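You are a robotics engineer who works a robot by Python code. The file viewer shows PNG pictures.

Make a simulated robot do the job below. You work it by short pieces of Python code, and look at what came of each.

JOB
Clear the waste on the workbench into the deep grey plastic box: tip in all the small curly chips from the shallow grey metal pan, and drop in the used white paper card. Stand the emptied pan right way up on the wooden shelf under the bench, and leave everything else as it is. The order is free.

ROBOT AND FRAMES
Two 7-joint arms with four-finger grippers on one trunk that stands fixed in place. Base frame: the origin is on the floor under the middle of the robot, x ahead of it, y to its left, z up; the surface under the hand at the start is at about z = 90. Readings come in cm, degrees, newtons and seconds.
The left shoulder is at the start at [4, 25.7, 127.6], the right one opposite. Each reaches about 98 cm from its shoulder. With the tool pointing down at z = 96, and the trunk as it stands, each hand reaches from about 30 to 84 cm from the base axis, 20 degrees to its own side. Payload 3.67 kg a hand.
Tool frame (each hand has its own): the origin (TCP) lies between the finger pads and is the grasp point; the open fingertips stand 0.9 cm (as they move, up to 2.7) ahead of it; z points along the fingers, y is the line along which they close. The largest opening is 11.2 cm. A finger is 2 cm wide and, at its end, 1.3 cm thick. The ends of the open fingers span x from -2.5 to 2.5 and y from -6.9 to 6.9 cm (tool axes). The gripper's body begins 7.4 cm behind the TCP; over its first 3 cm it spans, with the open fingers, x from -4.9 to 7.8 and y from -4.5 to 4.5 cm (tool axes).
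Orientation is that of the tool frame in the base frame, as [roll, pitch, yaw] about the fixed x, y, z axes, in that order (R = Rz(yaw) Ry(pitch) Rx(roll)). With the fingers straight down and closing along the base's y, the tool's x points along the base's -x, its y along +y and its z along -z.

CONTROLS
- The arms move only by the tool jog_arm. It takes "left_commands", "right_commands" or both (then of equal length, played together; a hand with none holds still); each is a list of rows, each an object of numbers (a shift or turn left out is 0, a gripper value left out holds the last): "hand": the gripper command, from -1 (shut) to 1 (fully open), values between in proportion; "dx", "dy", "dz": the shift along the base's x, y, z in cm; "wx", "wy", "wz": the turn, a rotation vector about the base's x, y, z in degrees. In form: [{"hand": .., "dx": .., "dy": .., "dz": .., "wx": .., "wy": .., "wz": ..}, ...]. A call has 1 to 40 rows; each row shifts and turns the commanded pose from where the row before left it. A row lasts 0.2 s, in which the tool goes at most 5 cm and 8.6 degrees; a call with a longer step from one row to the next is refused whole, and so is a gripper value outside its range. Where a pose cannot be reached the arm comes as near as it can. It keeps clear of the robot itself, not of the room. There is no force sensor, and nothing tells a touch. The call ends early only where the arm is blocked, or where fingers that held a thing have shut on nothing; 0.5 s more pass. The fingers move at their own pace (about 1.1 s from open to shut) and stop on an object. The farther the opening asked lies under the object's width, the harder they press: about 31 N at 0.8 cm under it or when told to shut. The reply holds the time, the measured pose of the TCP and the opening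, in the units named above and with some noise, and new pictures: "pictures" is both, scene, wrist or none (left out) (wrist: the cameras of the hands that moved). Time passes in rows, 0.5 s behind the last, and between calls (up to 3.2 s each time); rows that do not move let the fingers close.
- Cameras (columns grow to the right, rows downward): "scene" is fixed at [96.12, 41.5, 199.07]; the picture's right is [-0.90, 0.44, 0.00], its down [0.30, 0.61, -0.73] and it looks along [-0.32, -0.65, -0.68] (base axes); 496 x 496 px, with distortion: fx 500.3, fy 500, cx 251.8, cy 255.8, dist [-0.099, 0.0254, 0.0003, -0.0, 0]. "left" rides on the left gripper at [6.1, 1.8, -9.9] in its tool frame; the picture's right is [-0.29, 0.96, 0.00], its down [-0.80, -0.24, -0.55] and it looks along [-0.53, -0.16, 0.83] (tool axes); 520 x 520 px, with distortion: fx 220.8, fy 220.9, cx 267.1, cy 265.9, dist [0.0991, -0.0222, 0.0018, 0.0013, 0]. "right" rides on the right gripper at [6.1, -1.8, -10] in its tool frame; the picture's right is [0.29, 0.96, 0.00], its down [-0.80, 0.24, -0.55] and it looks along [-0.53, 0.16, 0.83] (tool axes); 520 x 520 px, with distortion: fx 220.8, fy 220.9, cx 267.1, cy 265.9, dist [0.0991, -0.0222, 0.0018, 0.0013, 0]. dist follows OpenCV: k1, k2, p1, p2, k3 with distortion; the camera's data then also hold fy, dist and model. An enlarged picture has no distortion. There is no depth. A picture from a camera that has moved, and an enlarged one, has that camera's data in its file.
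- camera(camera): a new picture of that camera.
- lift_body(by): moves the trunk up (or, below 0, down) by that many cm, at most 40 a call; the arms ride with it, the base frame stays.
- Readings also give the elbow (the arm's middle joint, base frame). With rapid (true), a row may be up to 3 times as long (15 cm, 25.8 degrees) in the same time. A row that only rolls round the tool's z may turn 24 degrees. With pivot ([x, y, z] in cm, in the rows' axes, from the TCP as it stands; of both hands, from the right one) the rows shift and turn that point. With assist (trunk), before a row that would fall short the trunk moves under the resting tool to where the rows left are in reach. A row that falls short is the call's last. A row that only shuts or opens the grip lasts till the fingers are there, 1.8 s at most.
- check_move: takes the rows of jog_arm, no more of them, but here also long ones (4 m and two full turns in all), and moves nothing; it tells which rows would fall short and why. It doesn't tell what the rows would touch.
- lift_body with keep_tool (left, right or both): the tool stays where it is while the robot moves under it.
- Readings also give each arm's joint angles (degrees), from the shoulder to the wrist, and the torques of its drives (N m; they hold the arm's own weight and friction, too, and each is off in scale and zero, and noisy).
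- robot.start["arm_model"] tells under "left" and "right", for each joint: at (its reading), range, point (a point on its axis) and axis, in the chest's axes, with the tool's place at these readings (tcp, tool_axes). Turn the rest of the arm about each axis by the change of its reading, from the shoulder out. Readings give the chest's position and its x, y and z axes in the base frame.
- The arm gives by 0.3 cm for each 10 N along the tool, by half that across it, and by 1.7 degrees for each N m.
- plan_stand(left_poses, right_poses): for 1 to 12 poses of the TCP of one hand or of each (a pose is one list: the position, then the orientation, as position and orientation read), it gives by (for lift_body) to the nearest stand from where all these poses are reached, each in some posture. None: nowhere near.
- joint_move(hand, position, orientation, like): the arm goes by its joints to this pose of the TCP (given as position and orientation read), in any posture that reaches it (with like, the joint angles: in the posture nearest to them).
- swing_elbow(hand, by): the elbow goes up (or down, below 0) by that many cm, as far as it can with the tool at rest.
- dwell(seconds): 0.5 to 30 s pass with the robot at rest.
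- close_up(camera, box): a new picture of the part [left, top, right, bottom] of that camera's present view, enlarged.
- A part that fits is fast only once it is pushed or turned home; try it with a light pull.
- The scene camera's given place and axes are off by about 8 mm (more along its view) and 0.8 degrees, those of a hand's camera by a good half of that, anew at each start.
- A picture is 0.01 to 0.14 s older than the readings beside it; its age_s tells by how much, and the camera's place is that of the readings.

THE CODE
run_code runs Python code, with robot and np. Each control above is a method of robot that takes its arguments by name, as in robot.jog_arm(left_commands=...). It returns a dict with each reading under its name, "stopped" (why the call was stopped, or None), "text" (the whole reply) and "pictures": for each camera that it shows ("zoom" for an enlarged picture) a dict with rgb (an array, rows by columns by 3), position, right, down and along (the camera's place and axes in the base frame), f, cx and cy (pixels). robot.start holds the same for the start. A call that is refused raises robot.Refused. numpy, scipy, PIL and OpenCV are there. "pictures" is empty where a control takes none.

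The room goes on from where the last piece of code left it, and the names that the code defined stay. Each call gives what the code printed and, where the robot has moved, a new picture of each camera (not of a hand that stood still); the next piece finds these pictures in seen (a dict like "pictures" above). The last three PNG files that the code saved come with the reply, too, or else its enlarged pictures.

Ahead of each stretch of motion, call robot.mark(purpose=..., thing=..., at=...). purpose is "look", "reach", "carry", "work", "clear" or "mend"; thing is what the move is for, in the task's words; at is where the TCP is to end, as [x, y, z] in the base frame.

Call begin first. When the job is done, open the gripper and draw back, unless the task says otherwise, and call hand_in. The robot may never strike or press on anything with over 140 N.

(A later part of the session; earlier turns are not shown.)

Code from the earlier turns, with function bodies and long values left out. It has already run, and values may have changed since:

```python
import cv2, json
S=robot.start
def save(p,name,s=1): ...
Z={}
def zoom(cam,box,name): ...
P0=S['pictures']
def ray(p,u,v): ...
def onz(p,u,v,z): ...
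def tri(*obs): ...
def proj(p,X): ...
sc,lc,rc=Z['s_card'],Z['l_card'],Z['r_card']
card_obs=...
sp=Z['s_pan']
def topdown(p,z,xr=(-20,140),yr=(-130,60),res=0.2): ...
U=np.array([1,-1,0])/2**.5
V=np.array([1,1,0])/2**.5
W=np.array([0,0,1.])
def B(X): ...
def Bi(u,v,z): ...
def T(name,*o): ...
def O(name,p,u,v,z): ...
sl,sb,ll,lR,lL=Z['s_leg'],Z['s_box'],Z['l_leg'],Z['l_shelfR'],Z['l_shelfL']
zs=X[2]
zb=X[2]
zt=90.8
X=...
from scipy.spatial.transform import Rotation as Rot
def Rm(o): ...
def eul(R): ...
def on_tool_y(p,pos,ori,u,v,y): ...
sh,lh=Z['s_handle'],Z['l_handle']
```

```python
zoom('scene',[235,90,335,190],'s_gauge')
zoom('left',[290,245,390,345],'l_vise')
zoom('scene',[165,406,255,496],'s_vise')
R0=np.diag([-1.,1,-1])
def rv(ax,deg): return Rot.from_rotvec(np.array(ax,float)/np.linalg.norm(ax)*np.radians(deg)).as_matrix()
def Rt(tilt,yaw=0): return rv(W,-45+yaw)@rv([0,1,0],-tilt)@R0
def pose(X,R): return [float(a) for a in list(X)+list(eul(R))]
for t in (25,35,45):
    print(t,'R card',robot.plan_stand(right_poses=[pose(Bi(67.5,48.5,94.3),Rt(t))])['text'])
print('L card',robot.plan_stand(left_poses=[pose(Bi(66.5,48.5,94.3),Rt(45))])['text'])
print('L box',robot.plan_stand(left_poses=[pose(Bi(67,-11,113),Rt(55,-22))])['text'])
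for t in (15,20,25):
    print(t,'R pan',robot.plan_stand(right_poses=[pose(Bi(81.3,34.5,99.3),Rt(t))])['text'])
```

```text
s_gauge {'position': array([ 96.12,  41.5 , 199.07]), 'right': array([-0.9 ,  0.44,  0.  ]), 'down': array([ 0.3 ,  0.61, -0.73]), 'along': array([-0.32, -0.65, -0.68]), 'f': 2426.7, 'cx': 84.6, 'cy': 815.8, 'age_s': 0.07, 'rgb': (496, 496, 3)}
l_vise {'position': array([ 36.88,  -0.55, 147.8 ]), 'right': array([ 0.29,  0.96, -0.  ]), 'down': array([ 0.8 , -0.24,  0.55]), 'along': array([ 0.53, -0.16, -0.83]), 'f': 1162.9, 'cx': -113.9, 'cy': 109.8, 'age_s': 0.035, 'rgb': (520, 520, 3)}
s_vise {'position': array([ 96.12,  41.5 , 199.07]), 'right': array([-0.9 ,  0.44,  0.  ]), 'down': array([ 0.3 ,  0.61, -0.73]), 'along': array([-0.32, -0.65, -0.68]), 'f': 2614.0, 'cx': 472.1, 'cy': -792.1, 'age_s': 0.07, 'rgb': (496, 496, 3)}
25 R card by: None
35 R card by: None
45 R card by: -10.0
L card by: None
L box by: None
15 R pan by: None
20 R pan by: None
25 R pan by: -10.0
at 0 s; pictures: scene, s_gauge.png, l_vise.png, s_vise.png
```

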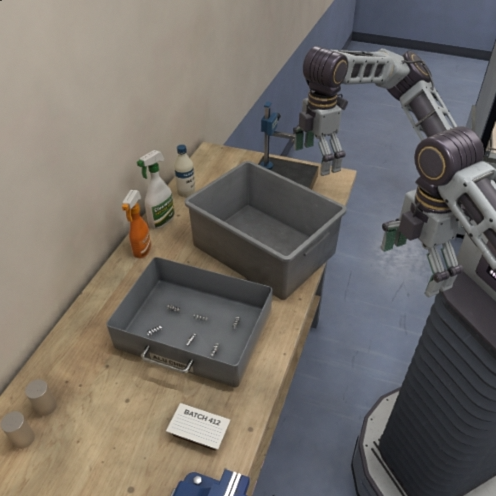

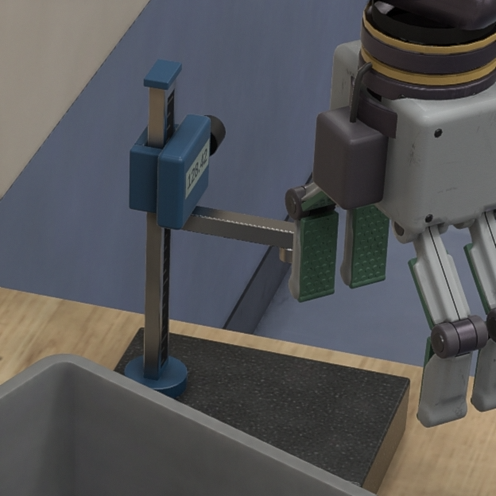

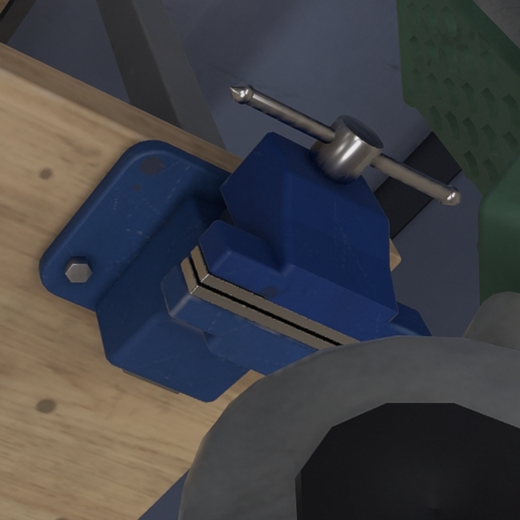

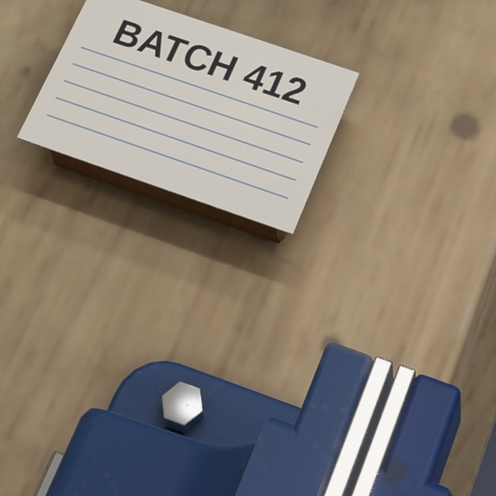

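```python
sg,lv,sv=Z['s_gauge'],Z['l_vise'],Z['s_vise']
X=T('jaw end',(sv,395,364),(lv,190,284))
T('bolt',(sv,183,404),(lv,78,271))
for zz in (95,98):
    O('vise bar',lv,232,92,zz);O('vise bar',lv,458,200,zz);O('vise hub',lv,360,125,zz)
for a in [(141,329),(409,379),(370,470)]: O('plate',sg,*a,95.8)
g=O('gauge base',sg,156,372,97.5)
o,d=ray(sg,163,68);t=((g-o)[:2]@d[:2])/(d[:2]@d[:2]);print('gauge top',B(o+t*d))
for a in [(140,251),(160,222),(187,192),(44,405),(21,440)]: O('bottle',P0['scene'],*a,90.8)
for a in [(206,214),(280,239),(377,253),(153,274),(254,298),(319,326)]: O('chip',sp,*a,91.7)
AM=S['arm_model']
def fk(side,q,chest=None,cax=None):
    m=AM[side];R=np.eye(3);t=np.zeros(3);pts=[];axs=[]
    for i in range(7):
        p=np.array(m['point'][i]);a=np.array(m['axis'][i]);a=a/np.linalg.norm(a)
        pts.append(R@p+t);axs.append(R@a)
        Ri=Rot.from_rotvec(a*np.radians(q[i]-m['at'][i])).as_matrix()
        t=t+R@(p-Ri@p);R=R@Ri
    tcp=R@np.array(m['tcp'])+t;Rtool=R@np.array(m['tool_axes']).T
    c=np.array(S['chest position'] if chest is None else chest);C=np.array(S['chest axes'] if cax is None else cax).T
    return C@tcp+c,C@Rtool,np.array(pts)@C.T+c,np.array(axs)@C.T
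for s in('left','right'):
    p,R,pts,ax=fk(s,np.zeros(7));print(s,p,eul(R));print(np.c_[pts,ax])
def row(p0,R0_,p1,R1,hand=None):
    d=np.array(p1)-np.array(p0);w=np.degrees(Rot.from_matrix(R1@R0_.T).as_rotvec())
    r=dict(dx=float(d[0]),dy=float(d[1]),dz=float(d[2]),wx=float(w[0]),wy=float(w[1]),wz=float(w[2]))
    if hand is not None:r['hand']=float(hand)
    return r
pr,Rr=np.array(S['right_position']),Rm(S['right_orientation'])
for t in (30,35,40,45):
    Rg=Rt(t);pg=Bi(67.5,48.5,94.3);pp=pg-Rg[:,2]*12
    r=robot.check_move(right_commands=[row(pr,Rr,pp,Rg),row(pp,Rg,pg,Rg)]);print(t,r['text'])
print(r.keys())
```

```text
jaw end [ 80.7    3.06 102.22] uvz [ 54.9   59.23 102.22] [0.33 0.33]
bolt [87.36 -2.98 92.24] uvz [63.88 59.66 92.24] [0.14 0.14]
vise bar [74.73  7.53 95.  ] uvz [47.52 58.17 95.  ]
vise bar [85.86 19.01 95.  ] uvz [47.27 74.15 95.  ]
vise hub [78.91 13.99 95.  ] uvz [45.91 65.69 95.  ]
vise bar [72.58  7.07 98.  ] uvz [46.33 56.32 98.  ]
vise bar [83.08 17.9  98.  ] uvz [46.09 71.4  98.  ]
vise hub [76.53 13.16 98.  ] uvz [44.81 63.42 98.  ]
plate [  18.87 -105.96   95.8 ] uvz [ 88.27 -61.58  95.8 ]
plate [  3.6  -90.51  95.8 ] uvz [ 66.55 -61.45  95.8 ]
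plate [ 12.54 -81.44  95.8 ] uvz [ 66.46 -48.72  95.8 ]
gauge base [ 21.89 -97.62  97.5 ] uvz [ 84.5  -53.55  97.5 ]
gauge top [ 84.51 -53.55 122.08]
bottle [ 76.57 -79.98  90.8 ] uvz [110.7   -2.41  90.8 ]
bottle [ 66.09 -91.17  90.8 ] uvz [111.2  -17.74  90.8 ]
bottle [  51.61 -103.43   90.8 ] uvz [109.63 -36.65  90.8 ]
bottle [114.47 -36.59  90.8 ] uvz [106.81  55.07  90.8 ]
bottle [121.13 -29.5   90.8 ] uvz [106.51  64.79  90.8 ]
chip [ 75.23 -51.41  91.7 ] uvz [89.55 16.84 91.7 ]
chip [ 69.57 -44.9   91.7 ] uvz [80.94 17.45 91.7 ]
chip [ 61.43 -38.87  91.7 ] uvz [70.92 15.95 91.7 ]
chip [ 82.64 -46.28  91.7 ] uvz [91.16 25.71 91.7 ]
chip [ 74.65 -39.06  91.7 ] uvz [80.41 25.17 91.7 ]
chip [ 70.23 -33.16  91.7 ] uvz [73.11 26.21 91.7 ]
left [ 4.02 25.81 30.4 ] [-180.     -0.   -179.99]
[[  4.01  18.27 127.66   0.    -1.     0.  ]
 [  4.01  25.82 127.66   1.    -0.    -0.  ]
 [  4.01  25.82 117.11   0.    -0.     1.  ]
 [  7.24  25.82  92.51   0.    -1.    -0.  ]
 [  4.01  25.82  79.72  -0.    -0.     1.  ]
 [  4.02  25.81  52.56   0.    -1.     0.  ]
 [  4.01  25.82  47.05   0.     0.     1.  ]]
right [  4.01 -25.5   30.41] [-179.99    0.01  179.99]
[[  4.01 -17.95 127.66   0.    -1.     0.  ]
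 [  4.01 -25.49 127.66  -1.     0.    -0.  ]
 [  4.01 -25.49 117.11   0.    -0.    -1.  ]
 [  7.24 -25.49  92.51   0.    -1.     0.  ]
 [  4.01 -25.49  79.73   0.    -0.    -1.  ]
 [  4.01 -25.49  52.56  -0.    -1.     0.  ]
 [  4.   -25.49  47.06   0.    -0.    -1.  ]]
30 right hand would fall short: row 1, 2 (row 1: joint 1, 2 at its end (1 is at the shoulder); short by 16.7 cm and 14.0 degrees; another posture of the arm reaches the last pose; with assist the robot looks for a place from which the rows are in reach)
35 right hand would fall short: row 1, 2 (row 1: joint 1, 2 at its end (1 is at the shoulder); short by 16.8 cm and 15.0 degrees; another posture of the arm reaches the last pose; with assist the robot looks for a place from which the rows are in reach)
40 right hand would fall short: row 1, 2 (row 1: joint 1, 2 at its end (1 is at the shoulder); short by 17.2 cm and 17.0 degrees; another posture of the arm reaches the last pose; with assist the robot looks for a place from which the rows are in reach)
45 right hand would fall short: row 1, 2 (row 1: joint 1, 2 at its end (1 is at the shoulder); short by 17.6 cm and 18.0 degrees; another posture of the arm reaches the last pose; with assist the robot looks for a place from which the rows are in reach)
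dict_keys(['stopped', 'text', 'right hand would fall short', 'pictures'])
at 0 s; pictures: scene
```

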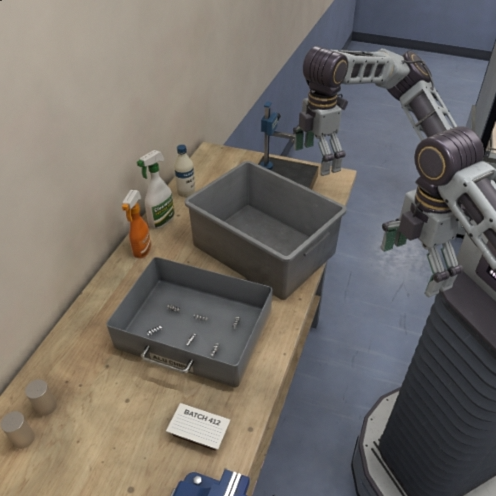

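```python
from scipy.optimize import least_squares
def chest(dz): return np.array(S['chest position'])+[0,0,dz]
RNG={s:np.array(AM[s]['range']) for s in AM}
def Rx(a):c,s=np.cos(a),np.sin(a);return np.array([[1,0,0],[0,c,-s],[0,s,c]])
def Ry(a):c,s=np.cos(a),np.sin(a);return np.array([[c,0,s],[0,1,0],[-s,0,c]])
def Rz(a):c,s=np.cos(a),np.sin(a);return np.array([[c,-s,0],[s,c,0],[0,0,1]])
def wrap(a): return (a+180)%360-180
L1,L2,L3,EO=35.15,39.95,22.15,3.23
def ik(side,p,R,dz,sw):
    # sw: swivel, 0 = elbow down, + = elbow outward
    sg=1 if side=='left' else -1
    sh=np.array([4.01,25.82 if sg>0 else -25.49,127.66+dz])
    w=np.array(p)-R[:,2]*L3;d=w-sh;D=np.linalg.norm(d)
    a,b=np.hypot(L1,EO),np.hypot(L2,EO)
    c=(D*D-a*a-b*b)/(2*a*b)
    if abs(c)>1:return []
    q4=np.arccos(c)-np.arctan2(EO,L1)-np.arctan2(EO,L2)
    q4=np.arccos(c)+np.arctan2(EO,L1)+np.arctan2(EO,L2)
    e=np.array([EO,0,-L1]);wl=e+Ry(-q4)@np.array([-EO,0,-L2])
    n=d/D;dn=-W+n*n[2];dn/=np.linalg.norm(dn);out=np.cross(n,dn)*sg
    m=np.cos(np.radians(sw))*dn+np.sin(np.radians(sw))*out
    nl=wl/np.linalg.norm(wl);ml=e-nl*(e@nl);ml/=np.linalg.norm(ml)
    R3=np.c_[n,m,np.cross(n,m)]@np.c_[nl,ml,np.cross(nl,ml)].T
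    A=Rot.from_matrix(R3).as_euler('YXZ',degrees=True)
    Rw=(R3@Ry(-q4)).T@R@R0.T
    Bz=Rot.from_matrix(Rw).as_euler('ZYZ',degrees=True)
    res=[]
    for A_ in (A,np.array([A[0]+180,180-A[1],A[2]+180])):
        for B_ in (Bz,np.array([Bz[0]+180,-Bz[1],Bz[2]+180])):
            q=wrap(np.array([-A_[0],sg*A_[1],sg*A_[2],np.degrees(q4),sg*B_[0],-B_[1],sg*B_[2]]))
            mg=np.minimum(q-RNG[side][:,0],RNG[side][:,1]-q).min()
            res.append((q,mg,sh+R3@e,w))
    return res
def show(side,p,R,dz,sws=(0,30,60,90,120,150)):
    for sw in sws:
        for q,mg,e,w in ik(side,p,R,dz,sw):
            if mg>0: print('  sw',sw,q.round(0),'m',round(mg),'elb',B(e).round(0),'wr',B(w).round(0),'err',np.linalg.norm(fk(side,q,chest(dz))[0]-p).round(2))
print('start');show('right',pr,Rr,0,(90,100,110))
print('card');show('right',Bi(67.5,48.5,94.3),Rt(38),-8)
print('pan');show('right',Bi(81.3,34.5,99.3),Rt(22),-8)
print('drop');show('right',Bi(72,-14,112),Rt(20,-15),-8)
def pourpose(th,lip,ddeg,corner=1,t=22):
    dl=corner*17.6*U-26.5*V;lipl=dl+1.5*W;dl=dl/np.linalg.norm(dl)
    yaw=ddeg-np.degrees(np.arctan2(dl@V,dl@U))
    Rp=rv(W,yaw)@rv(np.cross(W,dl),th)
    return lip-Rp@lipl,Rp@Rt(t),Rp
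for cn,dd in ((1,-90),(1,-70),(-1,-120),(0,-100)):
  for th in (90,135):
    p,R,_=pourpose(th,Bi(73.5,-13,109),dd,cn);print('pour',cn,dd,th,B(p));show('right',p,R,0,(0,40,80,120))
```

```text
21 elb [ 41. -44. 125.] wr [ 65. -12. 133.] err 0.01
  sw 90 [  62.  106.  -48.  115.  -96.   94. -109.] m 21 elb [ 41. -44. 125.] wr [ 65. -12. 133.] err 0.02
  sw 120 [ 26. 128. -29. 115. 103. -70.  69.] m 19 elb [ 37. -40. 139.] wr [ 65. -12. 133.] err 0.01
  sw 120 [  26.  128.  -29.  115.  -77.   70. -111.] m 19 elb [ 37. -40. 139.] wr [ 65. -12. 133.] err 0.02
pour 1 -90 90 [ 73.5  -11.5  140.81]
  sw 0 [  30.   47.   52.  103.   87. -102.   99.] m 13 elb [ 49. -26. 110.] wr [ 67. -32. 145.] err 0.01
  sw 0 [ 30.  47.  52. 103. -93. 102. -81.] m 13 elb [ 49. -26. 110.] wr [ 67. -32. 145.] err 0.02
  sw 40 [-23.  64.  74. 103. 115. -73.  93.] m 41 elb [ 41. -41. 116.] wr [ 67. -32. 145.] err 0.01
  sw 40 [-23.  64.  74. 103. -65.  73. -87.] m 41 elb [ 41. -41. 116.] wr [ 67. -32. 145.] err 0.01
  sw 40 [ 157.  116. -106.  103.  115.  -73.   93.] m 13 elb [ 41. -41. 116.] wr [ 67. -32. 145.] err 0.01
  sw 40 [ 157.  116. -106.  103.  -65.   73.  -87.] m 13 elb [ 41. -41. 116.] wr [ 67. -32. 145.] err 0.02
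  sw 80 [ 83. 120. -62. 103. 153. -52.  70.] m 11 elb [ 33. -48. 131.] wr [ 67. -32. 145.] err 0.01
  sw 80 [  83.  120.  -62.  103.  -27.   52. -110.] m 27 elb [ 33. -48. 131.] wr [ 67. -32. 145.] err 0.02
  sw 120 [  40.  139.  -51.  103. -155.  -51.   33.] m 8 elb [ 28. -43. 148.] wr [ 67. -32. 145.] err 0.01
  sw 120 [  40.  139.  -51.  103.   25.   51. -147.] m 8 elb [ 28. -43. 148.] wr [ 67. -32. 145.] err 0.02
pour 1 -90 135 [ 73.5  -34.43 132.56]
  sw 0 [  5.  37.  82.  87. 125. -86.  84.] m 29 elb [ 39. -30. 102.] wr [ 67. -52. 121.] err 0.01
  sw 0 [  5.  37.  82.  87. -55.  86. -96.] m 29 elb [ 39. -30. 102.] wr [ 67. -52. 121.] err 0.01
  sw 40 [-32.  42.  78.  87. 160. -70.  64.] m 4 elb [ 30. -42. 107.] wr [ 67. -52. 121.] err 0.01
  sw 40 [ -32.   42.   78.   87.  -20.   70. -116.] m 34 elb [ 30. -42. 107.] wr [ 67. -52. 121.] err 0.02
  sw 40 [ 148.  138. -102.   87.  160.  -70.   64.] m 4 elb [ 30. -42. 107.] wr [ 67. -52. 121.] err 0.01
  sw 40 [ 148.  138. -102.   87.  -20.   70. -116.] m 9 elb [ 30. -42. 107.] wr [ 67. -52. 121.] err 0.02
  sw 80 [ 107.  132. -101.   87. -160.  -71.   37.] m 4 elb [ 27. -49. 121.] wr [ 67. -52. 121.] err 0.01
  sw 80 [ 107.  132. -101.   87.   20.   71. -143.] m 15 elb [ 27. -49. 121.] wr [ 67. -52. 121.] err 0.02
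  sw 120 [  62.  128.  -94.   87. -124.  -86.   16.] m 19 elb [ 30. -48. 136.] wr [ 67. -52. 121.] err 0.01
  sw 120 [  62.  128.  -94.   87.   56.   86. -164.] m 8 elb [ 30. -48. 136.] wr [ 67. -52. 121.] err 0.02
pour 1 -70 90 [ 72.99 -11.59 140.81]
  sw 0 [  37.   51.   45.   88.  101. -111.   90.] m 4 elb [ 51. -26. 113.] wr [ 74. -33. 145.] err 0.01
  sw 0 [ 37.  51.  45.  88. -79. 111. -90.] m 4 elb [ 51. -26. 113.] wr [ 74. -33. 145.] err 0.02
  sw 40 [-11.  70.  62.  88. 130. -87.  79.] m 28 elb [ 45. -39. 118.] wr [ 74. -33. 145.] err 0.01
  sw 40 [ -11.   70.   62.   88.  -50.   87. -101.] m 28 elb [ 45. -39. 118.] wr [ 74. -33. 145.] err 0.02
  sw 40 [ 169.  110. -118.   88.  130.  -87.   79.] m 1 elb [ 45. -39. 118.] wr [ 74. -33. 145.] err 0.01
  sw 40 [ 169.  110. -118.   88.  -50.   87. -101.] m 1 elb [ 45. -39. 118.] wr [ 74. -33. 145.] err 0.02
  sw 80 [  77.  111.  -58.   88.  -15.   73. -123.] m 36 elb [ 38. -46. 132.] wr [ 74. -33. 145.] err 0.02
  sw 120 [  31.  131.  -46.   88. -157.  -75.   30.] m 7 elb [ 34. -42. 147.] wr [ 74. -33. 145.] err 0.01
  sw 120 [  31.  131.  -46.   88.   23.   75. -150.] m 16 elb [ 34. -42. 147.] wr [ 74. -33. 145.] err 0.02
pour 1 -70 135 [ 80.83 -33.14 132.56]
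  sw 0 [  19.   55.   67.   52.  130. -104.   80.] m 11 elb [ 47. -32. 111.] wr [ 80. -52. 121.] err 0.01
  sw 0 [  19.   55.   67.   52.  -50.  104. -100.] m 11 elb [ 47. -32. 111.] wr [ 80. -52. 121.] err 0.02
  sw 40 [ -13.   64.   59.   52.  -16.   96. -114.] m 19 elb [ 43. -39. 114.] wr [ 80. -52. 121.] err 0.02
  sw 40 [ 167.  116. -121.   52.  -16.   96. -114.] m 3 elb [ 43. -39. 114.] wr [ 80. -52. 121.] err 0.02
  sw 80 [ -57.   73.   64.   52. -161.  -96.   50.] m 3 elb [ 41. -43. 122.] wr [ 80. -52. 121.] err 0.01
  sw 80 [ -57.   73.   64.   52.   19.   96. -130.] m 9 elb [ 41. -43. 122.] wr [ 80. -52. 121.] err 0.02
  sw 80 [ 123.  107. -116.   52. -161.  -96.   50.] m 3 elb [ 41. -43. 122.] wr [ 80. -52. 121.] err 0.01
  sw 80 [ 123.  107. -116.   52.   19.   96. -130.] m 19 elb [ 41. -43. 122.] wr [ 80. -52. 121.] err 0.02
  sw 120 [  51.  104.  -81.   52. -126. -106.   37.] m 9 elb [ 43. -43. 131.] wr [ 80. -52. 121.] err 0.01
  sw 120 [  51.  104.  -81.   52.   54.  106. -143.] m 9 elb [ 43. -43. 131.] wr [ 80. -52. 121.] err 0.02
pour -1 -120 90 [ 74.25 -11.7  140.81]
  sw 0 [ 17.  28.  57. 127.  63. -68.  40.] m 17 elb [ 42. -21. 100.] wr [ 58. -26. 136.] err 0.01
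  sw 0 [  17.   28.   57.  127. -117.   68. -140.] m 17 elb [ 42. -21. 100.] wr [ 58. -26. 136.] err 0.02
  sw 40 [-25.  46.  69. 127.  76. -36.  54.] m 17 elb [ 34. -40. 107.] wr [ 58. -26. 136.] err 0.01
  sw 40 [ -25.   46.   69.  127. -104.   36. -126.] m 17 elb [ 34. -40. 107.] wr [ 58. -26. 136.] err 0.01
  sw 40 [ 155.  134. -111.  127.   76.  -36.   54.] m 13 elb [ 34. -40. 107.] wr [ 58. -26. 136.] err 0.01
  sw 40 [ 155.  134. -111.  127. -104.   36. -126.] m 13 elb [ 34. -40. 107.] wr [ 58. -26. 136.] err 0.02
  sw 80 [ 98. 129. -81. 127.  73.  -3.  81.] m 17 elb [ 28. -50. 126.] wr [ 58. -26. 136.] err 0.02
  sw 80 [  98.  129.  -81.  127. -107.    3.  -99.] m 17 elb [ 28. -50. 126.] wr [ 58. -26. 136.] err 0.01
  sw 120 [  48.  143.  -60.  127.  -78.  -30. -106.] m 4 elb [ 24. -45. 146.] wr [ 58. -26. 136.] err 0.01
  sw 120 [ 48. 143. -60. 127. 102.  30.  74.] m 4 elb [ 24. -45. 146.] wr [ 58. -26. 136.] err 0.02
pour -1 -120 135 [ 62.78 -31.56 132.56]
  sw 0 [  0.   2.  82. 126. 131. -46.  -1.] m 18 elb [ 24. -18.  93.] wr [ 51. -38. 115.] err 0.01
  sw 40 [-36.  11.  71. 126.  13.  35. 129.] m 18 elb [ 14. -36. 100.] wr [ 51. -38. 115.] err 0.02
  sw 120 [  66.  143. -105.  126.  -93.  -88.  -97.] m 4 elb [ 20. -49. 138.] wr [ 51. -38. 115.] err 0.02
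  sw 120 [  66.  143. -105.  126.   87.   88.   83.] m 4 elb [ 20. -49. 138.] wr [ 51. -38. 115.] err 0.03
pour 0 -100 90 [ 73.76 -11.52 135.5 ]
  sw 0 [ 17.  32.  60. 118.  79. -85.  64.] m 26 elb [ 43. -23. 101.] wr [ 62. -30. 136.] err 0.01
  sw 0 [  17.   32.   60.  118. -101.   85. -116.] m 26 elb [ 43. -23. 101.] wr [ 62. -30. 136.] err 0.02
  sw 40 [-26.  48.  71. 118. 104. -53.  63.] m 26 elb [ 35. -41. 108.] wr [ 62. -30. 136.] err 0.01
  sw 40 [ -26.   48.   71.  118.  -76.   53. -117.] m 26 elb [ 35. -41. 108.] wr [ 62. -30. 136.] err 0.02
  sw 40 [ 154.  132. -109.  118.  104.  -53.   63.] m 15 elb [ 35. -41. 108.] wr [ 62. -30. 136.] err 0.01
  sw 40 [ 154.  132. -109.  118.  -76.   53. -117.] m 15 elb [ 35. -41. 108.] wr [ 62. -30. 136.] err 0.02
  sw 80 [ 97. 128. -82. 118. 153. -27.  32.] m 11 elb [ 28. -50. 126.] wr [ 62. -30. 136.] err 0.01
  sw 80 [  97.  128.  -82.  118.  -27.   27. -148.] m 19 elb [ 28. -50. 126.] wr [ 62. -30. 136.] err 0.02
  sw 120 [  47.  140.  -63.  118. -128.  -35.  -30.] m 7 elb [ 26. -45. 146.] wr [ 62. -30. 136.] err 0.01
  sw 120 [ 47. 140. -63. 118.  52.  35. 150.] m 7 elb [ 26. -45. 146.] wr [ 62. -30. 136.] err 0.02
pour 0 -100 135 [ 70.43 -30.41 128.8 ]
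  sw 0 [  3.  16.  80. 107. 124. -66.  45.] m 37 elb [ 31. -23.  95.] wr [ 60. -43. 114.] err 0.01
  sw 0 [   3.   16.   80.  107.  -56.   66. -135.] m 37 elb [ 31. -23.  95.] wr [ 60. -43. 114.] err 0.02
  sw 40 [ -32.   25.   71.  107.  -12.   49. -164.] m 8 elb [ 22. -38. 101.] wr [ 60. -43. 114.] err 0.02
  sw 80 [ 111.  143. -111.  107. -142.  -56.  -22.] m 4 elb [ 20. -49. 117.] wr [ 60. -43. 114.] err 0.01
  sw 80 [ 111.  143. -111.  107.   38.   56.  158.] m 4 elb [ 20. -49. 117.] wr [ 60. -43. 114.] err 0.02
  sw 120 [  67.  133. -103.  107. -108.  -80.  -40.] m 14 elb [ 26. -49. 136.] wr [ 60. -43. 114.] err 0.02
  sw 120 [  67.  133. -103.  107.   72.   80.  140.] m 14 elb [ 26. -49. 136.] wr [ 60. -43. 114.] err 0.03
at 0 s; pictures: none, as the robot has not moved
```

```python
def show(side,p,R,dz,sws=(0,30,60,90,120),neg=True):
    for sw in sws:
        for q,mg,e,w in ik(side,p,R,dz,sw):
            if mg>-8 and (neg is None or (q[5]<0)==neg): print('  sw',sw,q.round(0),'m',round(mg),'elb',B(e).round(0),'wr',B(w).round(0))
print('start');show('right',pr,Rr,0,(30,50,60,70,80,90,100))
print('card');show('right',Bi(67.5,48.5,94.3),Rt(38),0)
print('precard');show('right',Bi(67.5,48.5,94.3)-Rt(38)[:,2]*15,Rt(38),0)
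print('pan');show('right',Bi(81.3,34.5,99.3),Rt(22),0)
print('drop');show('right',Bi(72,-14,112),Rt(35,-15),0)
print('shelf yaw0');show('right',Bi(78,20,42.3),Rt(22),-39,(0,30,60,90))
print('shelf yaw90');show('right',Bi(63,15,42.3),Rt(22,90),-39,(0,30,60,90))
print('shelf yaw90');show('right',Bi(63,15,42.3),Rt(22,90),-25,(0,30,60,90))
print('gap yaw90');show('right',Bi(24,36,104),Rt(22,90),0,(0,30,60,90))
print('gap yaw90');show('right',Bi(24,36,46),Rt(22,90),-39,(0,30,60,90))
print('gap yaw0');show('right',Bi(32,47,104),Rt(22),0,(0,30,60,90))
print('gap yaw0');show('right',Bi(32,47,46),Rt(22),-39,(0,30,60,90))
pl,Rl=np.array(S['left_position']),Rm(S['left_orientation'])
print('L start');show('left',pl,Rl,0,(30,50,60,70,80,90,100),neg=False)
zoom('scene',[330,100,496,266],'s_arm');zoom('scene',[290,290,496,496],'s_base');
```

```text
start
  sw 80 [   3.  100.   33.  111.  116. -119.   31.] m -4 elb [ 47. -38. 136.] wr [ 58.  -5. 156.]
  sw 90 [  18.  108.   14.  111.  120. -112.   27.] m 3 elb [ 44. -39. 140.] wr [ 58.  -5. 156.]
  sw 100 [  22.  117.    6.  111.  125. -105.   22.] m 10 elb [ 41. -39. 144.] wr [ 58.  -5. 156.]
card
  sw 0 [ 57. -15.  -9.  36. -34. -77.  65.] m 8 elb [ 35.  13. 112.] wr [ 54.  48. 112.]
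  sw 30 [ 61.  -6. -37.  36.  -7. -80.  73.] m 17 elb [ 39.  11. 113.] wr [ 54.  48. 112.]
  sw 60 [ 69.   0. -65.  36.  20. -79.  82.] m 23 elb [ 42.  10. 116.] wr [ 54.  48. 112.]
  sw 90 [ 78.   2. -94.  36.  47. -74.  89.] m 25 elb [ 44.  11. 120.] wr [ 54.  48. 112.]
  sw 120 [  87.   -1. -122.   36.   75.  -67.   94.] m 22 elb [ 43.  12. 124.] wr [ 54.  48. 112.]
precard
  sw 0 [ 52. -20. -15.  61. -36. -98.  59.] m 3 elb [ 31.  13. 110.] wr [ 45.  48. 124.]
  sw 30 [  59.   -5.  -39.   61.   -7. -103.   72.] m 12 elb [ 39.  11. 112.] wr [ 45.  48. 124.]
  sw 60 [  71.    5.  -64.   61.   23. -101.   87.] m 14 elb [ 45.   9. 118.] wr [ 45.  48. 124.]
  sw 90 [ 87.   8. -91.  61.  51. -92.  98.] m 23 elb [ 47.   9. 126.] wr [ 45.  48. 124.]
  sw 120 [ 103.    4. -119.   61.   77.  -80.  104.] m 27 elb [ 45.  10. 134.] wr [ 45.  48. 124.]
pan
  sw 0 [ 61.   1.   1.  42. -15. -87.  42.] m 24 elb [ 44.   7. 114.] wr [ 73.  34. 120.]
  sw 30 [ 64.  12. -27.  42.  13. -87.  52.] m 28 elb [ 48.   4. 115.] wr [ 73.  34. 120.]
  sw 60 [ 72.  21. -58.  42.  40. -83.  61.] m 32 elb [ 51.   1. 119.] wr [ 73.  34. 120.]
  sw 90 [ 84.  24. -90.  42.  68. -75.  67.] m 40 elb [ 52.   0. 124.] wr [ 73.  34. 120.]
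  sw 120 [  95.   21. -122.   42.   95.  -65.   69.] m 25 elb [ 52.   2. 129.] wr [ 73.  34. 120.]
drop
  sw 0 [  19.   14.   36.  128.  -14. -117.   12.] m -2 elb [ 38. -13.  97.] wr [ 60. -11. 130.]
  sw 30 [   1.   38.   34.  128.   16. -117.   40.] m -2 elb [ 39. -29. 101.] wr [ 60. -11. 130.]
  sw 60 [ -26.   60.   44.  128.   41. -105.   64.] m 10 elb [ 40. -41. 113.] wr [ 60. -11. 130.]
  sw 60 [ 154.  120. -136.  128.   41. -105.   64.] m 10 elb [ 40. -41. 113.] wr [ 60. -11. 130.]
  sw 90 [ 86. 109. -83. 128.  59. -85.  80.] m 16 elb [ 39. -45. 129.] wr [ 60. -11. 130.]
  sw 120 [ 28. 124. -40. 128.  72. -62.  91.] m 16 elb [ 38. -41. 145.] wr [ 60. -11. 130.]
shelf yaw0
  sw 0 [ 29.   5.   8.  69. -13. -81.  36.] m 28 elb [37. -3. 60.] wr [70. 20. 63.]
  sw 30 [ 31.  22. -16.  69.  10. -81.  52.] m 34 elb [ 44. -10.  62.] wr [70. 20. 63.]
  sw 60 [ 41.  38. -46.  69.  33. -76.  67.] m 39 elb [ 50. -14.  68.] wr [70. 20. 63.]
  sw 90 [ 63.  45. -85.  69.  54. -65.  79.] m 50 elb [ 54. -14.  77.] wr [70. 20. 63.]
shelf yaw90
  sw 0 [  8.   3.  17.  98.  20. -96. -59.] m 19 elb [ 28. -11.  54.] wr [63.  7. 63.]
  sw 30 [  4.  26.   0.  98.  41. -85. -40.] m 30 elb [ 36. -22.  57.] wr [63.  7. 63.]
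  sw 60 [ 10.  50. -22.  98.  59. -69. -26.] m 46 elb [ 44. -29.  66.] wr [63.  7. 63.]
  sw 90 [ 42.  67. -68.  98.  75. -49. -17.] m 46 elb [ 51. -29.  77.] wr [63.  7. 63.]
shelf yaw90
  sw 0 [  7.   2.  17.  79.  20. -77. -65.] m 25 elb [ 28. -12.  68.] wr [63.  7. 63.]
  sw 30 [  5.  22.  -4.  79.  39. -68. -49.] m 45 elb [ 34. -20.  70.] wr [63.  7. 63.]
  sw 60 [ 12.  42. -31.  79.  57. -55. -36.] m 60 elb [ 42. -25.  76.] wr [63.  7. 63.]
  sw 90 [ 35.  55. -70.  79.  74. -39. -25.] m 65 elb [ 50. -24.  85.] wr [63.  7. 63.]
gap yaw90
  sw 0 [  15.  -13.  -39.  120.    2. -119.   -3.] m -4 elb [22. -0. 96.] wr [ 24.  28. 125.]
  sw 30 [  35.    7.  -51.  120.   31. -112.   23.] m 3 elb [ 37.  -1. 100.] wr [ 24.  28. 125.]
  sw 60 [ 59.  21. -69. 120.  53. -95.  42.] m 20 elb [ 49.  -1. 111.] wr [ 24.  28. 125.]
  sw 90 [ 88.  25. -93. 120.  69. -74.  53.] m 24 elb [ 53.  -0. 126.] wr [ 24.  28. 125.]
gap yaw90
  sw 0 [  2.  -2. -41. 110.   2. -91.  -4.] m 21 elb [ 21. -10.  54.] wr [24. 28. 67.]
  sw 30 [ 22.  15. -58. 110.  21. -87.  19.] m 28 elb [36. -9. 57.] wr [24. 28. 67.]
  sw 60 [ 48.  24. -82. 110.  37. -76.  39.] m 34 elb [47. -5. 67.] wr [24. 28. 67.]
  sw 90 [  76.   21. -109.  110.   49.  -60.   57.] m 34 elb [51.  1. 79.] wr [24. 28. 67.]
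gap yaw0
  sw 0 [  37.  -29.  -33.   78.  -26. -120.   74.] m -6 elb [ 22.  12. 105.] wr [ 24.  47. 125.]
  sw 30 [  51.  -13.  -50.   78.    9. -122.   94.] m -7 elb [ 33.  12. 108.] wr [ 24.  47. 125.]
  sw 60 [  68.   -3.  -70.   78.   42. -115.  112.] m 0 elb [ 40.  12. 116.] wr [ 24.  47. 125.]
  sw 90 [  88.   -0.  -92.   78.   70. -100.  123.] m 15 elb [ 43.  12. 126.] wr [ 24.  47. 125.]
gap yaw0
  sw 0 [  27.  -22.  -37.   68.  -22. -100.   83.] m 1 elb [22.  7. 61.] wr [24. 47. 67.]
  sw 30 [  40.  -10.  -58.   68.    6. -102.   99.] m 13 elb [31.  8. 64.] wr [24. 47. 67.]
  sw 60 [ 57.  -4. -80.  68.  35. -97. 113.] m 18 elb [38. 10. 70.] wr [24. 47. 67.]
  sw 90 [  74.   -4. -103.   68.   61.  -85.  124.] m 19 elb [40. 13. 79.] wr [24. 47. 67.]
L start
  sw 80 [106.  13. -62.  90. -72. 121. -94.] m -6 elb [  4.  48. 139.] wr [ 32.  29. 160.]
  sw 90 [113.  16. -70.  90. -66. 115. -97.] m 0 elb [  2.  48. 142.] wr [ 32.  29. 160.]
  sw 100 [ 120.   18.  -79.   90.  -60.  109. -100.] m 6 elb [ -0.  48. 146.] wr [ 32.  29. 160.]
s_arm {'position': array([ 96.12,  41.5 , 199.07]), 'right': array([-0.9 ,  0.44,  0.  ]), 'down': array([ 0.3 ,  0.61, -0.73]), 'along': array([-0.32, -0.65, -0.68]), 'f': 1426.2, 'cx': -223.5, 'cy': 462.8, 'age_s': 0.07, 'rgb': (496, 496, 3)}
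s_base {'position': array([ 96.12,  41.5 , 199.07]), 'right': array([-0.9 ,  0.44,  0.  ]), 'down': array([ 0.3 ,  0.61, -0.73]), 'along': array([-0.32, -0.65, -0.68]), 'f': 1143.0, 'cx': -87.5, 'cy': -78.2, 'age_s': 0.07, 'rgb': (496, 496, 3)}
at 0 s; pictures: s_arm.png, s_base.png
```

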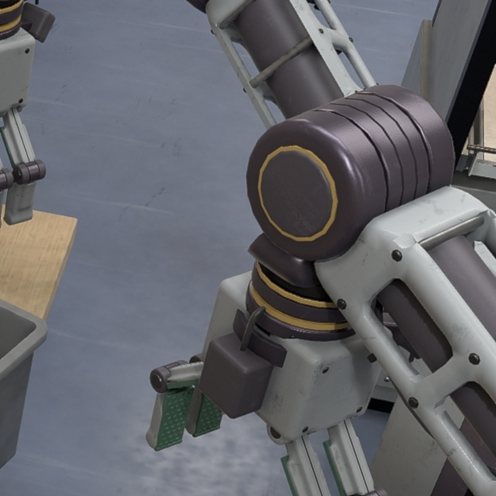

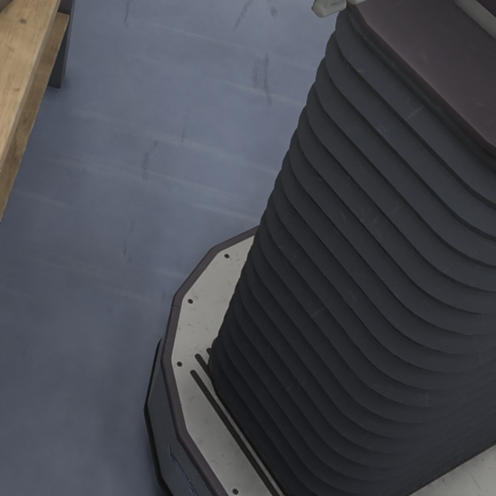

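```python
def camat(side,p,R):
    c=dict(P0[side]);Rs=Rm(S[side+'_orientation']);ps=np.array(S[side+'_position'])
    M=R@Rs.T
    c['position']=p+M@(P0[side]['position']-ps)
    for k in('right','down','along'):c[k]=M@P0[side][k]
    return c
def poly(im,c,pts,col,closed=True,s=1):
    pts=[np.array(a,float) for a in pts]
    if closed:pts=pts+[pts[0]]
    for a,b in zip(pts[:-1],pts[1:]):
        X=np.linspace(a,b,20);d=X-c['position'];ok=(d@c['along'])/np.linalg.norm(d,axis=1)>0.45
        if ok.sum()>1: cv2.polylines(im,[(proj(c,X[ok])*s).round().astype(np.int32)],False,col,1,cv2.LINE_AA)
def rect(u0,u1,v0,v1,z): return [Bi(u0,v0,z),Bi(u1,v0,z),Bi(u1,v1,z),Bi(u0,v1,z)]
ims=[]
for X,t,y in (((42,37,102),50,0),((44,36,104),55,-10),((42,38,100),45,-10),((46,38,104),60,0)):
    X=np.array(X,float);R=Rt(t,y);print(X,B(X),t,y);show('left',X,R,0,(0,30,60,90),neg=False)
    print(robot.check_move(left_commands=[row(pl,Rl,X,R)])['text'])
    c=camat('left',X,R);im=P0['left']['rgb'].copy();print(B(c['position']))
    poly(im,c,rect(58.4,115,-54,66,33.8),(255,255,0));poly(im,c,rect(54,119,-70,76,90.8),(0,255,255));poly(im,c,rect(62,88,12,48,34),(255,0,0));poly(im,c,rect(63.5,99,8,34.5,100.8),(255,0,255))
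    ims.append(im)
save(np.vstack([np.hstack(ims[:2]),np.hstack(ims[2:])]),'park.png')
sB=Z['s_base']
for a in [(209,360),(250,245),(300,115),(340,12)]:
    o,d=ray(sB,*a);print(o+d*(-14-o[1])/d[1])
```

```text
[ 42.  37. 102.] [  3.54  55.86 102.  ] 50 0
  sw 0 [  -1.   -1.   42.  132. -124.  113.  125.] m 2 elb [-15.  24.  92.] wr [-13.  56. 116.]
  sw 30 [ -19.   22.   36.  132. -106.   90.  136.] m 12 elb [-31.  26.  97.] wr [-13.  56. 116.]
  sw 60 [-40.  45.  39. 132. -91.  64. 140.] m 12 elb [-43.  30. 108.] wr [-13.  56. 116.]
  sw 60 [ 140.  135. -141.  132.  -91.   64.  140.] m 6 elb [-43.  30. 108.] wr [-13.  56. 116.]
  sw 90 [ 102.  116. -118.  132.  -73.   39.  136.] m 12 elb [-47.  36. 123.] wr [-13.  56. 116.]
left hand would fall short: row 1 (row 1: joint 4 at its end (1 is at the shoulder); short by 19.3 cm and 24.0 degrees; another posture of the arm reaches the last pose; with assist the robot looks for a place from which the rows are in reach)
[ -8.04  57.61 103.8 ]
[ 44.  36. 104.] [  5.66  56.57 104.  ] 55 -10
  sw 0 [   4.    3.   40.  126. -115.  116.  123.] m -1 elb [-15.  28.  93.] wr [-12.  60. 117.]
  sw 30 [-13.  26.  34. 126. -97.  92. 131.] m 18 elb [-31.  30.  97.] wr [-12.  60. 117.]
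  sw 30 [ 167.  154. -146.  126.  -97.   92.  131.] m -7 elb [-31.  30.  97.] wr [-12.  60. 117.]
  sw 60 [-33.  49.  35. 126. -80.  67. 130.] m 18 elb [-42.  34. 108.] wr [-12.  60. 117.]
  sw 60 [ 147.  131. -145.  126.  -80.   67.  130.] m 2 elb [-42.  34. 108.] wr [-12.  60. 117.]
  sw 90 [-74.  69.  60. 126. -57.  43. 119.] m -8 elb [-46.  39. 123.] wr [-12.  60. 117.]
  sw 90 [ 106.  111. -120.  126.  -57.   43.  119.] m 18 elb [-46.  39. 123.] wr [-12.  60. 117.]
left hand would fall short: row 1 (row 1: joint 7 at its end (1 is at the shoulder); short by 15.1 cm and 23.0 degrees; another posture of the arm reaches the last pose; with assist the robot looks for a place from which the rows are in reach)
[ -5.55  60.32 104.78]
[ 42.  38. 100.] [  2.83  56.57 100.  ] 45 -10
  sw 0 [   3.    2.   41.  126. -125.  120.  117.] m -5 elb [-15.  26.  93.] wr [-13.  59. 116.]
  sw 30 [ -15.   25.   34.  126. -105.   98.  128.] m 17 elb [-31.  29.  97.] wr [-13.  59. 116.]
  sw 60 [-34.  48.  35. 126. -89.  73. 131.] m 18 elb [-42.  33. 108.] wr [-13.  59. 116.]
  sw 60 [ 146.  132. -145.  126.  -89.   73.  131.] m 2 elb [-42.  33. 108.] wr [-13.  59. 116.]
  sw 90 [-73.  68.  58. 126. -69.  48. 126.] m -7 elb [-46.  38. 123.] wr [-13.  59. 116.]
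  sw 90 [ 107.  112. -122.  126.  -69.   48.  126.] m 18 elb [-46.  38. 123.] wr [-13.  59. 116.]
left hand would fall short: row 1 (row 1: joint 7 at its end (1 is at the shoulder); short by 16.4 cm and 21.0 degrees; another posture of the arm reaches the last pose; with assist the robot looks for a place from which the rows are in reach)
[ -8.07  60.27 102.8 ]
[ 46.  38. 104.] [  5.66  59.4  104.  ] 60 0
  sw 0 [   2.    2.   42.  125. -116.  106.  126.] m 9 elb [-15.  26.  93.] wr [-14.  59. 115.]
  sw 30 [-16.  24.  35. 125. -98.  82. 133.] m 19 elb [-31.  28.  97.] wr [-14.  59. 115.]
  sw 60 [-35.  47.  36. 125. -82.  57. 133.] m 19 elb [-42.  32. 108.] wr [-14.  59. 115.]
  sw 60 [ 145.  133. -144.  125.  -82.   57.  133.] m 3 elb [-42.  32. 108.] wr [-14.  59. 115.]
  sw 90 [-73.  67.  57. 125. -56.  34. 120.] m -7 elb [-46.  38. 123.] wr [-14.  59. 115.]
  sw 90 [ 107.  113. -123.  125.  -56.   34.  120.] m 19 elb [-46.  38. 123.] wr [-14.  59. 115.]
left hand would fall short: row 1 (row 1: joint 4, 7 at its end (1 is at the shoulder); short by 13.2 cm and 18.0 degrees; another posture of the arm reaches the last pose; with assist the robot looks for a place from which the rows are in reach)
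[ -6.05  61.15 103.76]
[ 16.39 -14.    23.85]
[ 16.96 -14.    58.4 ]
[ 16.78 -14.    87.57]
[ 16.6  -14.   105.91]
at 0 s; pictures: scene, park.png
```

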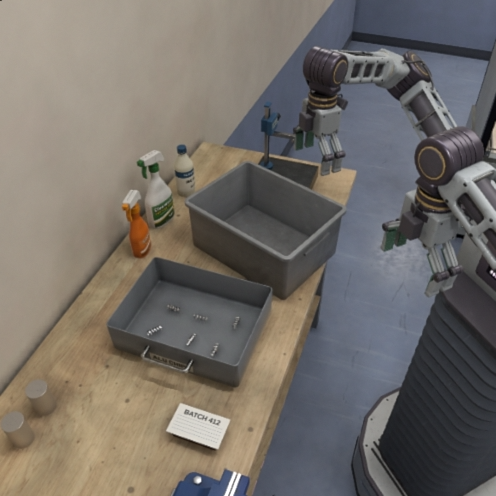

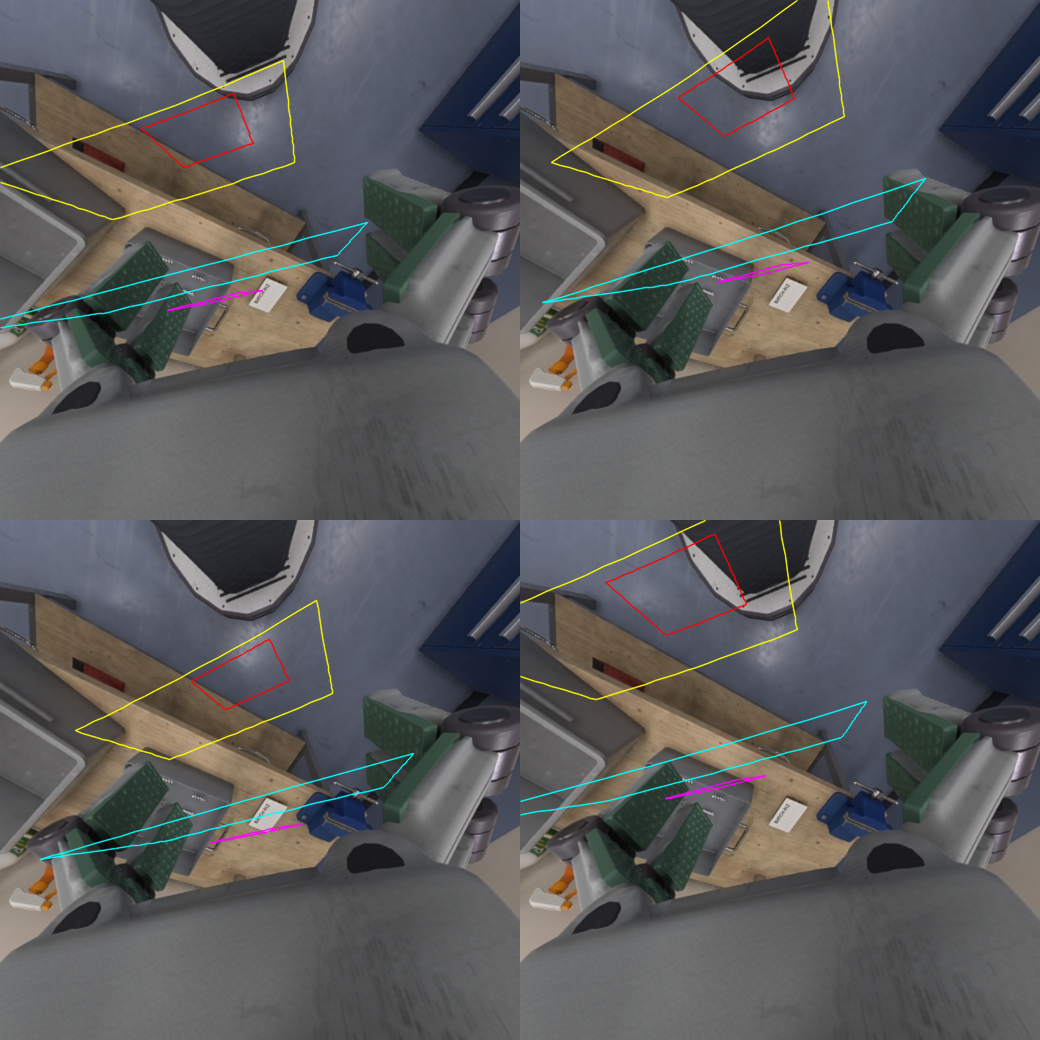

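```python
free=np.zeros((520,520),np.uint8)
cv2.fillPoly(free,[np.array([(8,8),(511,8),(511,180),(400,165),(358,175),(362,265),(378,305),(320,340),(190,365),(197,300),(150,235),(80,292),(8,315)])],1)
sd=cv2.distanceTransform(free,cv2.DIST_L2,3)-cv2.distanceTransform(1-free,cv2.DIST_L2,3)
from scipy.ndimage import map_coordinates
from scipy.optimize import minimize
def vis(c,X):
    X=np.array(X);d=X-c['position'];cs=(d@c['along'])/np.linalg.norm(d,axis=1)
    uv=proj(c,X);uc=np.clip(uv,0,519);s=map_coordinates(sd,[uc[:,1],uc[:,0]],order=1)-np.linalg.norm(uv-uc,axis=1)
    return np.where(cs>0.5,np.maximum(s,-200),-200-300*(0.5-cs))
K0=[Bi(60,8,34),Bi(60,52,34),Bi(90,8,34),Bi(90,52,34),Bi(58,30,75),Bi(80,30,100)]
K1=[Bi(60,8,34+35),Bi(60,52,34+35),Bi(58,15,78+35),Bi(58,45,78+35),Bi(54,30,90+25)]
q0=np.array(S['left_joint angles'])
def cost(q,pr_=False):
    p,R,pts,_=fk('left',q);c=camat('left',p,R)
    J=np.sum(((q-q0)/50)**2)
    v=vis(c,K0+K1);J+=np.sum(np.minimum(v-8,0)**2)*.01
    mg=np.minimum(q-RNG['left'][:,0],RNG['left'][:,1]-q);J+=np.sum(np.minimum(mg-10,0)**2)*.1
    for X,r in((p,6),(pts[5],7),(pts[3],7)):
        b=B(X);dd=np.hypot(max(17-b[0],0),max(b[1]-54,0))-r;J+=min(dd-9,0)**2*.3+max(b[0]-25,0)**2+max(b[1]-82,0)**2
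    J+=max(c['position'][2]-116,0)**2*.1
    if pr_:print(q.round(0),'tcp',p,B(p),eul(R),'cam',B(c['position']),'wr',B(pts[5]),'elb',B(pts[3]),v.round(0),round(J,1))
    return J
rng=np.random.default_rng(0);out=[]
for i in range(8):
    r=minimize(cost,np.array([60,40,-60,90,-60,90,-140.])+rng.normal(0,15,7),method='BFGS',options=dict(maxiter=80,eps=1e-2));out.append((r.fun,r.x))
out.sort(key=lambda a:a[0])
for f,q in out[:3]:
    cost(q,True);p,R,_,_=fk('left',q);print(robot.check_move(left_commands=[row(pl,Rl,p,R)])['text'])
```

```text
[  72.   53.  -68.   64.  -53.   92. -141.] tcp [ 63.97  32.84 108.53] [ 22.02  68.46 108.53] [-136.9   -27.81 -162.37] cam [ 13.65  69.96 116.77] wr [ 12.04  82.11 122.84] elb [-18.17  55.78 121.75] [ 80.  33. 103.  81. 113.  65.  86.  92.   9.  50.   8.] 2.7
every row is in reach
[  77.   51.  -74.   61.  -49.   89. -145.] tcp [ 66.18  30.8  108.89] [ 25.02  68.58 108.89] [-133.87  -24.69 -164.9 ] cam [ 16.15  70.06 116.58] wr [ 14.37  82.1  122.83] elb [-16.11  56.05 122.84] [ 79.  15.  94.  66. 121.  59.  74.  76.   7.  69.  21.] 2.8
every row is in reach
[  73.   73.  -82.   76.  -34.   95. -123.] tcp [ 51.81  40.92 107.07] [  7.7   65.57 107.07] [-148.71  -54.72 -140.83] cam [  1.31  68.98 116.44] wr [ -2.18  82.11 118.  ] elb [-29.38  53.33 124.26] [ 82.  63.  78.  23.  70.  75. 112.  26.   8.   8.  33.] 2.9
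every row is in reach
at 0 s; pictures: scene
```

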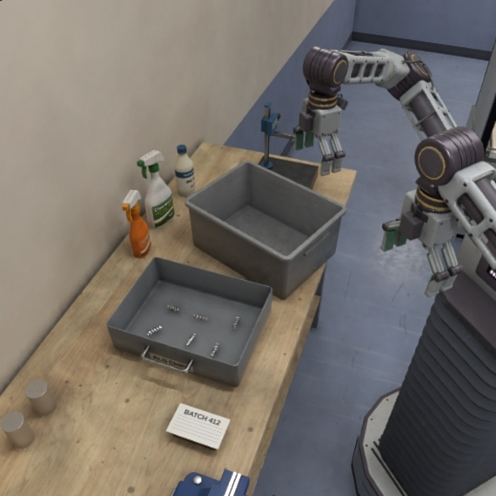

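```python
from scipy.spatial.transform import Slerp
CMD={'left':(pl.copy(),Rl.copy()),'right':(pr.copy(),Rr.copy())}
LAST=S
def slerp(Ra,Rb,s): return Rot.from_rotvec(Rot.from_matrix(Rb@Ra.T).as_rotvec()*s).as_matrix()@Ra
def ang(Ra,Rb): return np.degrees(Rot.from_matrix(Rb@Ra.T).magnitude())
def dense(wps,blend=0.35,n=40):
    # polyline of poses with rounded corners
    def mix(a,b,s): return (a[0]*(1-s)+b[0]*s,slerp(a[1],b[1],s))
    out=[];cur=wps[0]
    for i in range(1,len(wps)):
        if i<len(wps)-1:
            bl=wps[i][2] if len(wps[i])>2 else blend
            b0,b1=bl if isinstance(bl,tuple) else (bl,bl)
            a=mix(wps[i],wps[i-1],b0);b=mix(wps[i],wps[i+1],b1)
            out+=[mix(cur,a,s) for s in np.linspace(0,1,n,endpoint=False)]
            out+=[mix(mix(a,wps[i],s),mix(wps[i],b,s),s) for s in np.linspace(0,1,n,endpoint=False)];cur=b
        else: out+=[mix(cur,wps[i],s) for s in np.linspace(0,1,n)]
    return out
def timed(D,vl=4.5,va=7.5,ramp=2):
    s=np.r_[0,np.cumsum([max(np.linalg.norm(b[0]-a[0])/vl,ang(a[1],b[1])/va,1e-9) for a,b in zip(D[:-1],D[1:])])]
    n=1
    while True:
        w=np.array([min(1,(i+1)/(ramp+1),(n-i)/(ramp+1)) for i in range(n)])
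        if w.sum()>=s[-1]:break
        n+=1
    ts=np.cumsum(w)/w.sum()*s[-1];out=[]
    for t in ts:
        k=min(np.searchsorted(s,t),len(s)-1);f=np.clip((t-s[k-1])/(s[k]-s[k-1]),0,1)
        out.append((D[k-1][0]*(1-f)+D[k][0]*f,slerp(D[k-1][1],D[k][1],f)))
    return out
def rows_of(side,ps,hand=None):
    cur=CMD[side];rows=[]
    for i,p in enumerate(ps):
        h=hand[i] if isinstance(hand,list) else hand
        rows.append(row(cur[0],cur[1],p[0],p[1],h));cur=p
    return rows
def rep(r,side):
    global LAST;LAST=r
    p=np.array(r[side+'_position']);R=Rm(r[side+'_orientation'])
    print('t',r['t'],'stopped',r['stopped'],'| tcp',p,'uvz',B(p),'ori',r[side+'_orientation'],'gap',r[side+'_finger_gap'])
    print(' err',B(p-CMD[side][0]),round(ang(R,CMD[side][1]),1),'q',r[side+'_joint angles'],'elb',B(r[side+'_elbow']),'chest',r['chest position'],'\n tq',r[side+'_joint torques'])
def play(side,ps,hand=None,**kw):
    rows=rows_of(side,ps,hand)
    r=robot.jog_arm(**{side+'_commands':rows},**kw);CMD[side]=(ps[-1][0].copy(),ps[-1][1].copy());rep(r,side)
    if r['stopped']: print(r['text'])
    return r
def chk(side,ps): return robot.check_move(**{side+'_commands':rows_of(side,ps)})['text']
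def path(side,*wps,**kw): return timed(dense([CMD[side]]+list(wps)),**kw)
pa,Ra=fk('left',out[0][1])[:2];pb,Rb=fk('left',out[2][1])[:2]
Lp=((pa+pb)/2+[-1,1,-1],slerp(Ra,Rb,.5))
ps=path('left',Lp);c=chk('left',ps);print(len(ps),c,vis(camat('left',*Lp),K0+K1))
if 'every row' in c:
    robot.mark(purpose='look',thing='wooden shelf under the bench',at=Lp[0].tolist())
    r=play('left',ps)
    L1p=robot.camera(camera='left')['pictures']['left'];save(L1p,'l1.png',2)
```

```text
14 every row is in reach [ 71.91  67.94  96.36  58.17  86.33  81.13 118.02  55.42  11.15  21.26  14.05]
t 4.0 stopped None | tcp [ 56.62  38.02 107.15] uvz [ 13.15  66.92 107.15] ori [-140.5, -41.4, -153.7] gap 11.23
 err [-0.29 -0.09  0.35] 0.3 q [78.1, 67.2, -83.5, 73.6, -38.9, 91.6, -134.1] elb [-25.8   54.69 124.36] chest [0.51, 0.07, 127.39] 
 tq [22.0, 2.97, 11.54, 2.02, 1.23, 0.54, 0.11]
at 4 s; pictures: scene, left, l1.png
```

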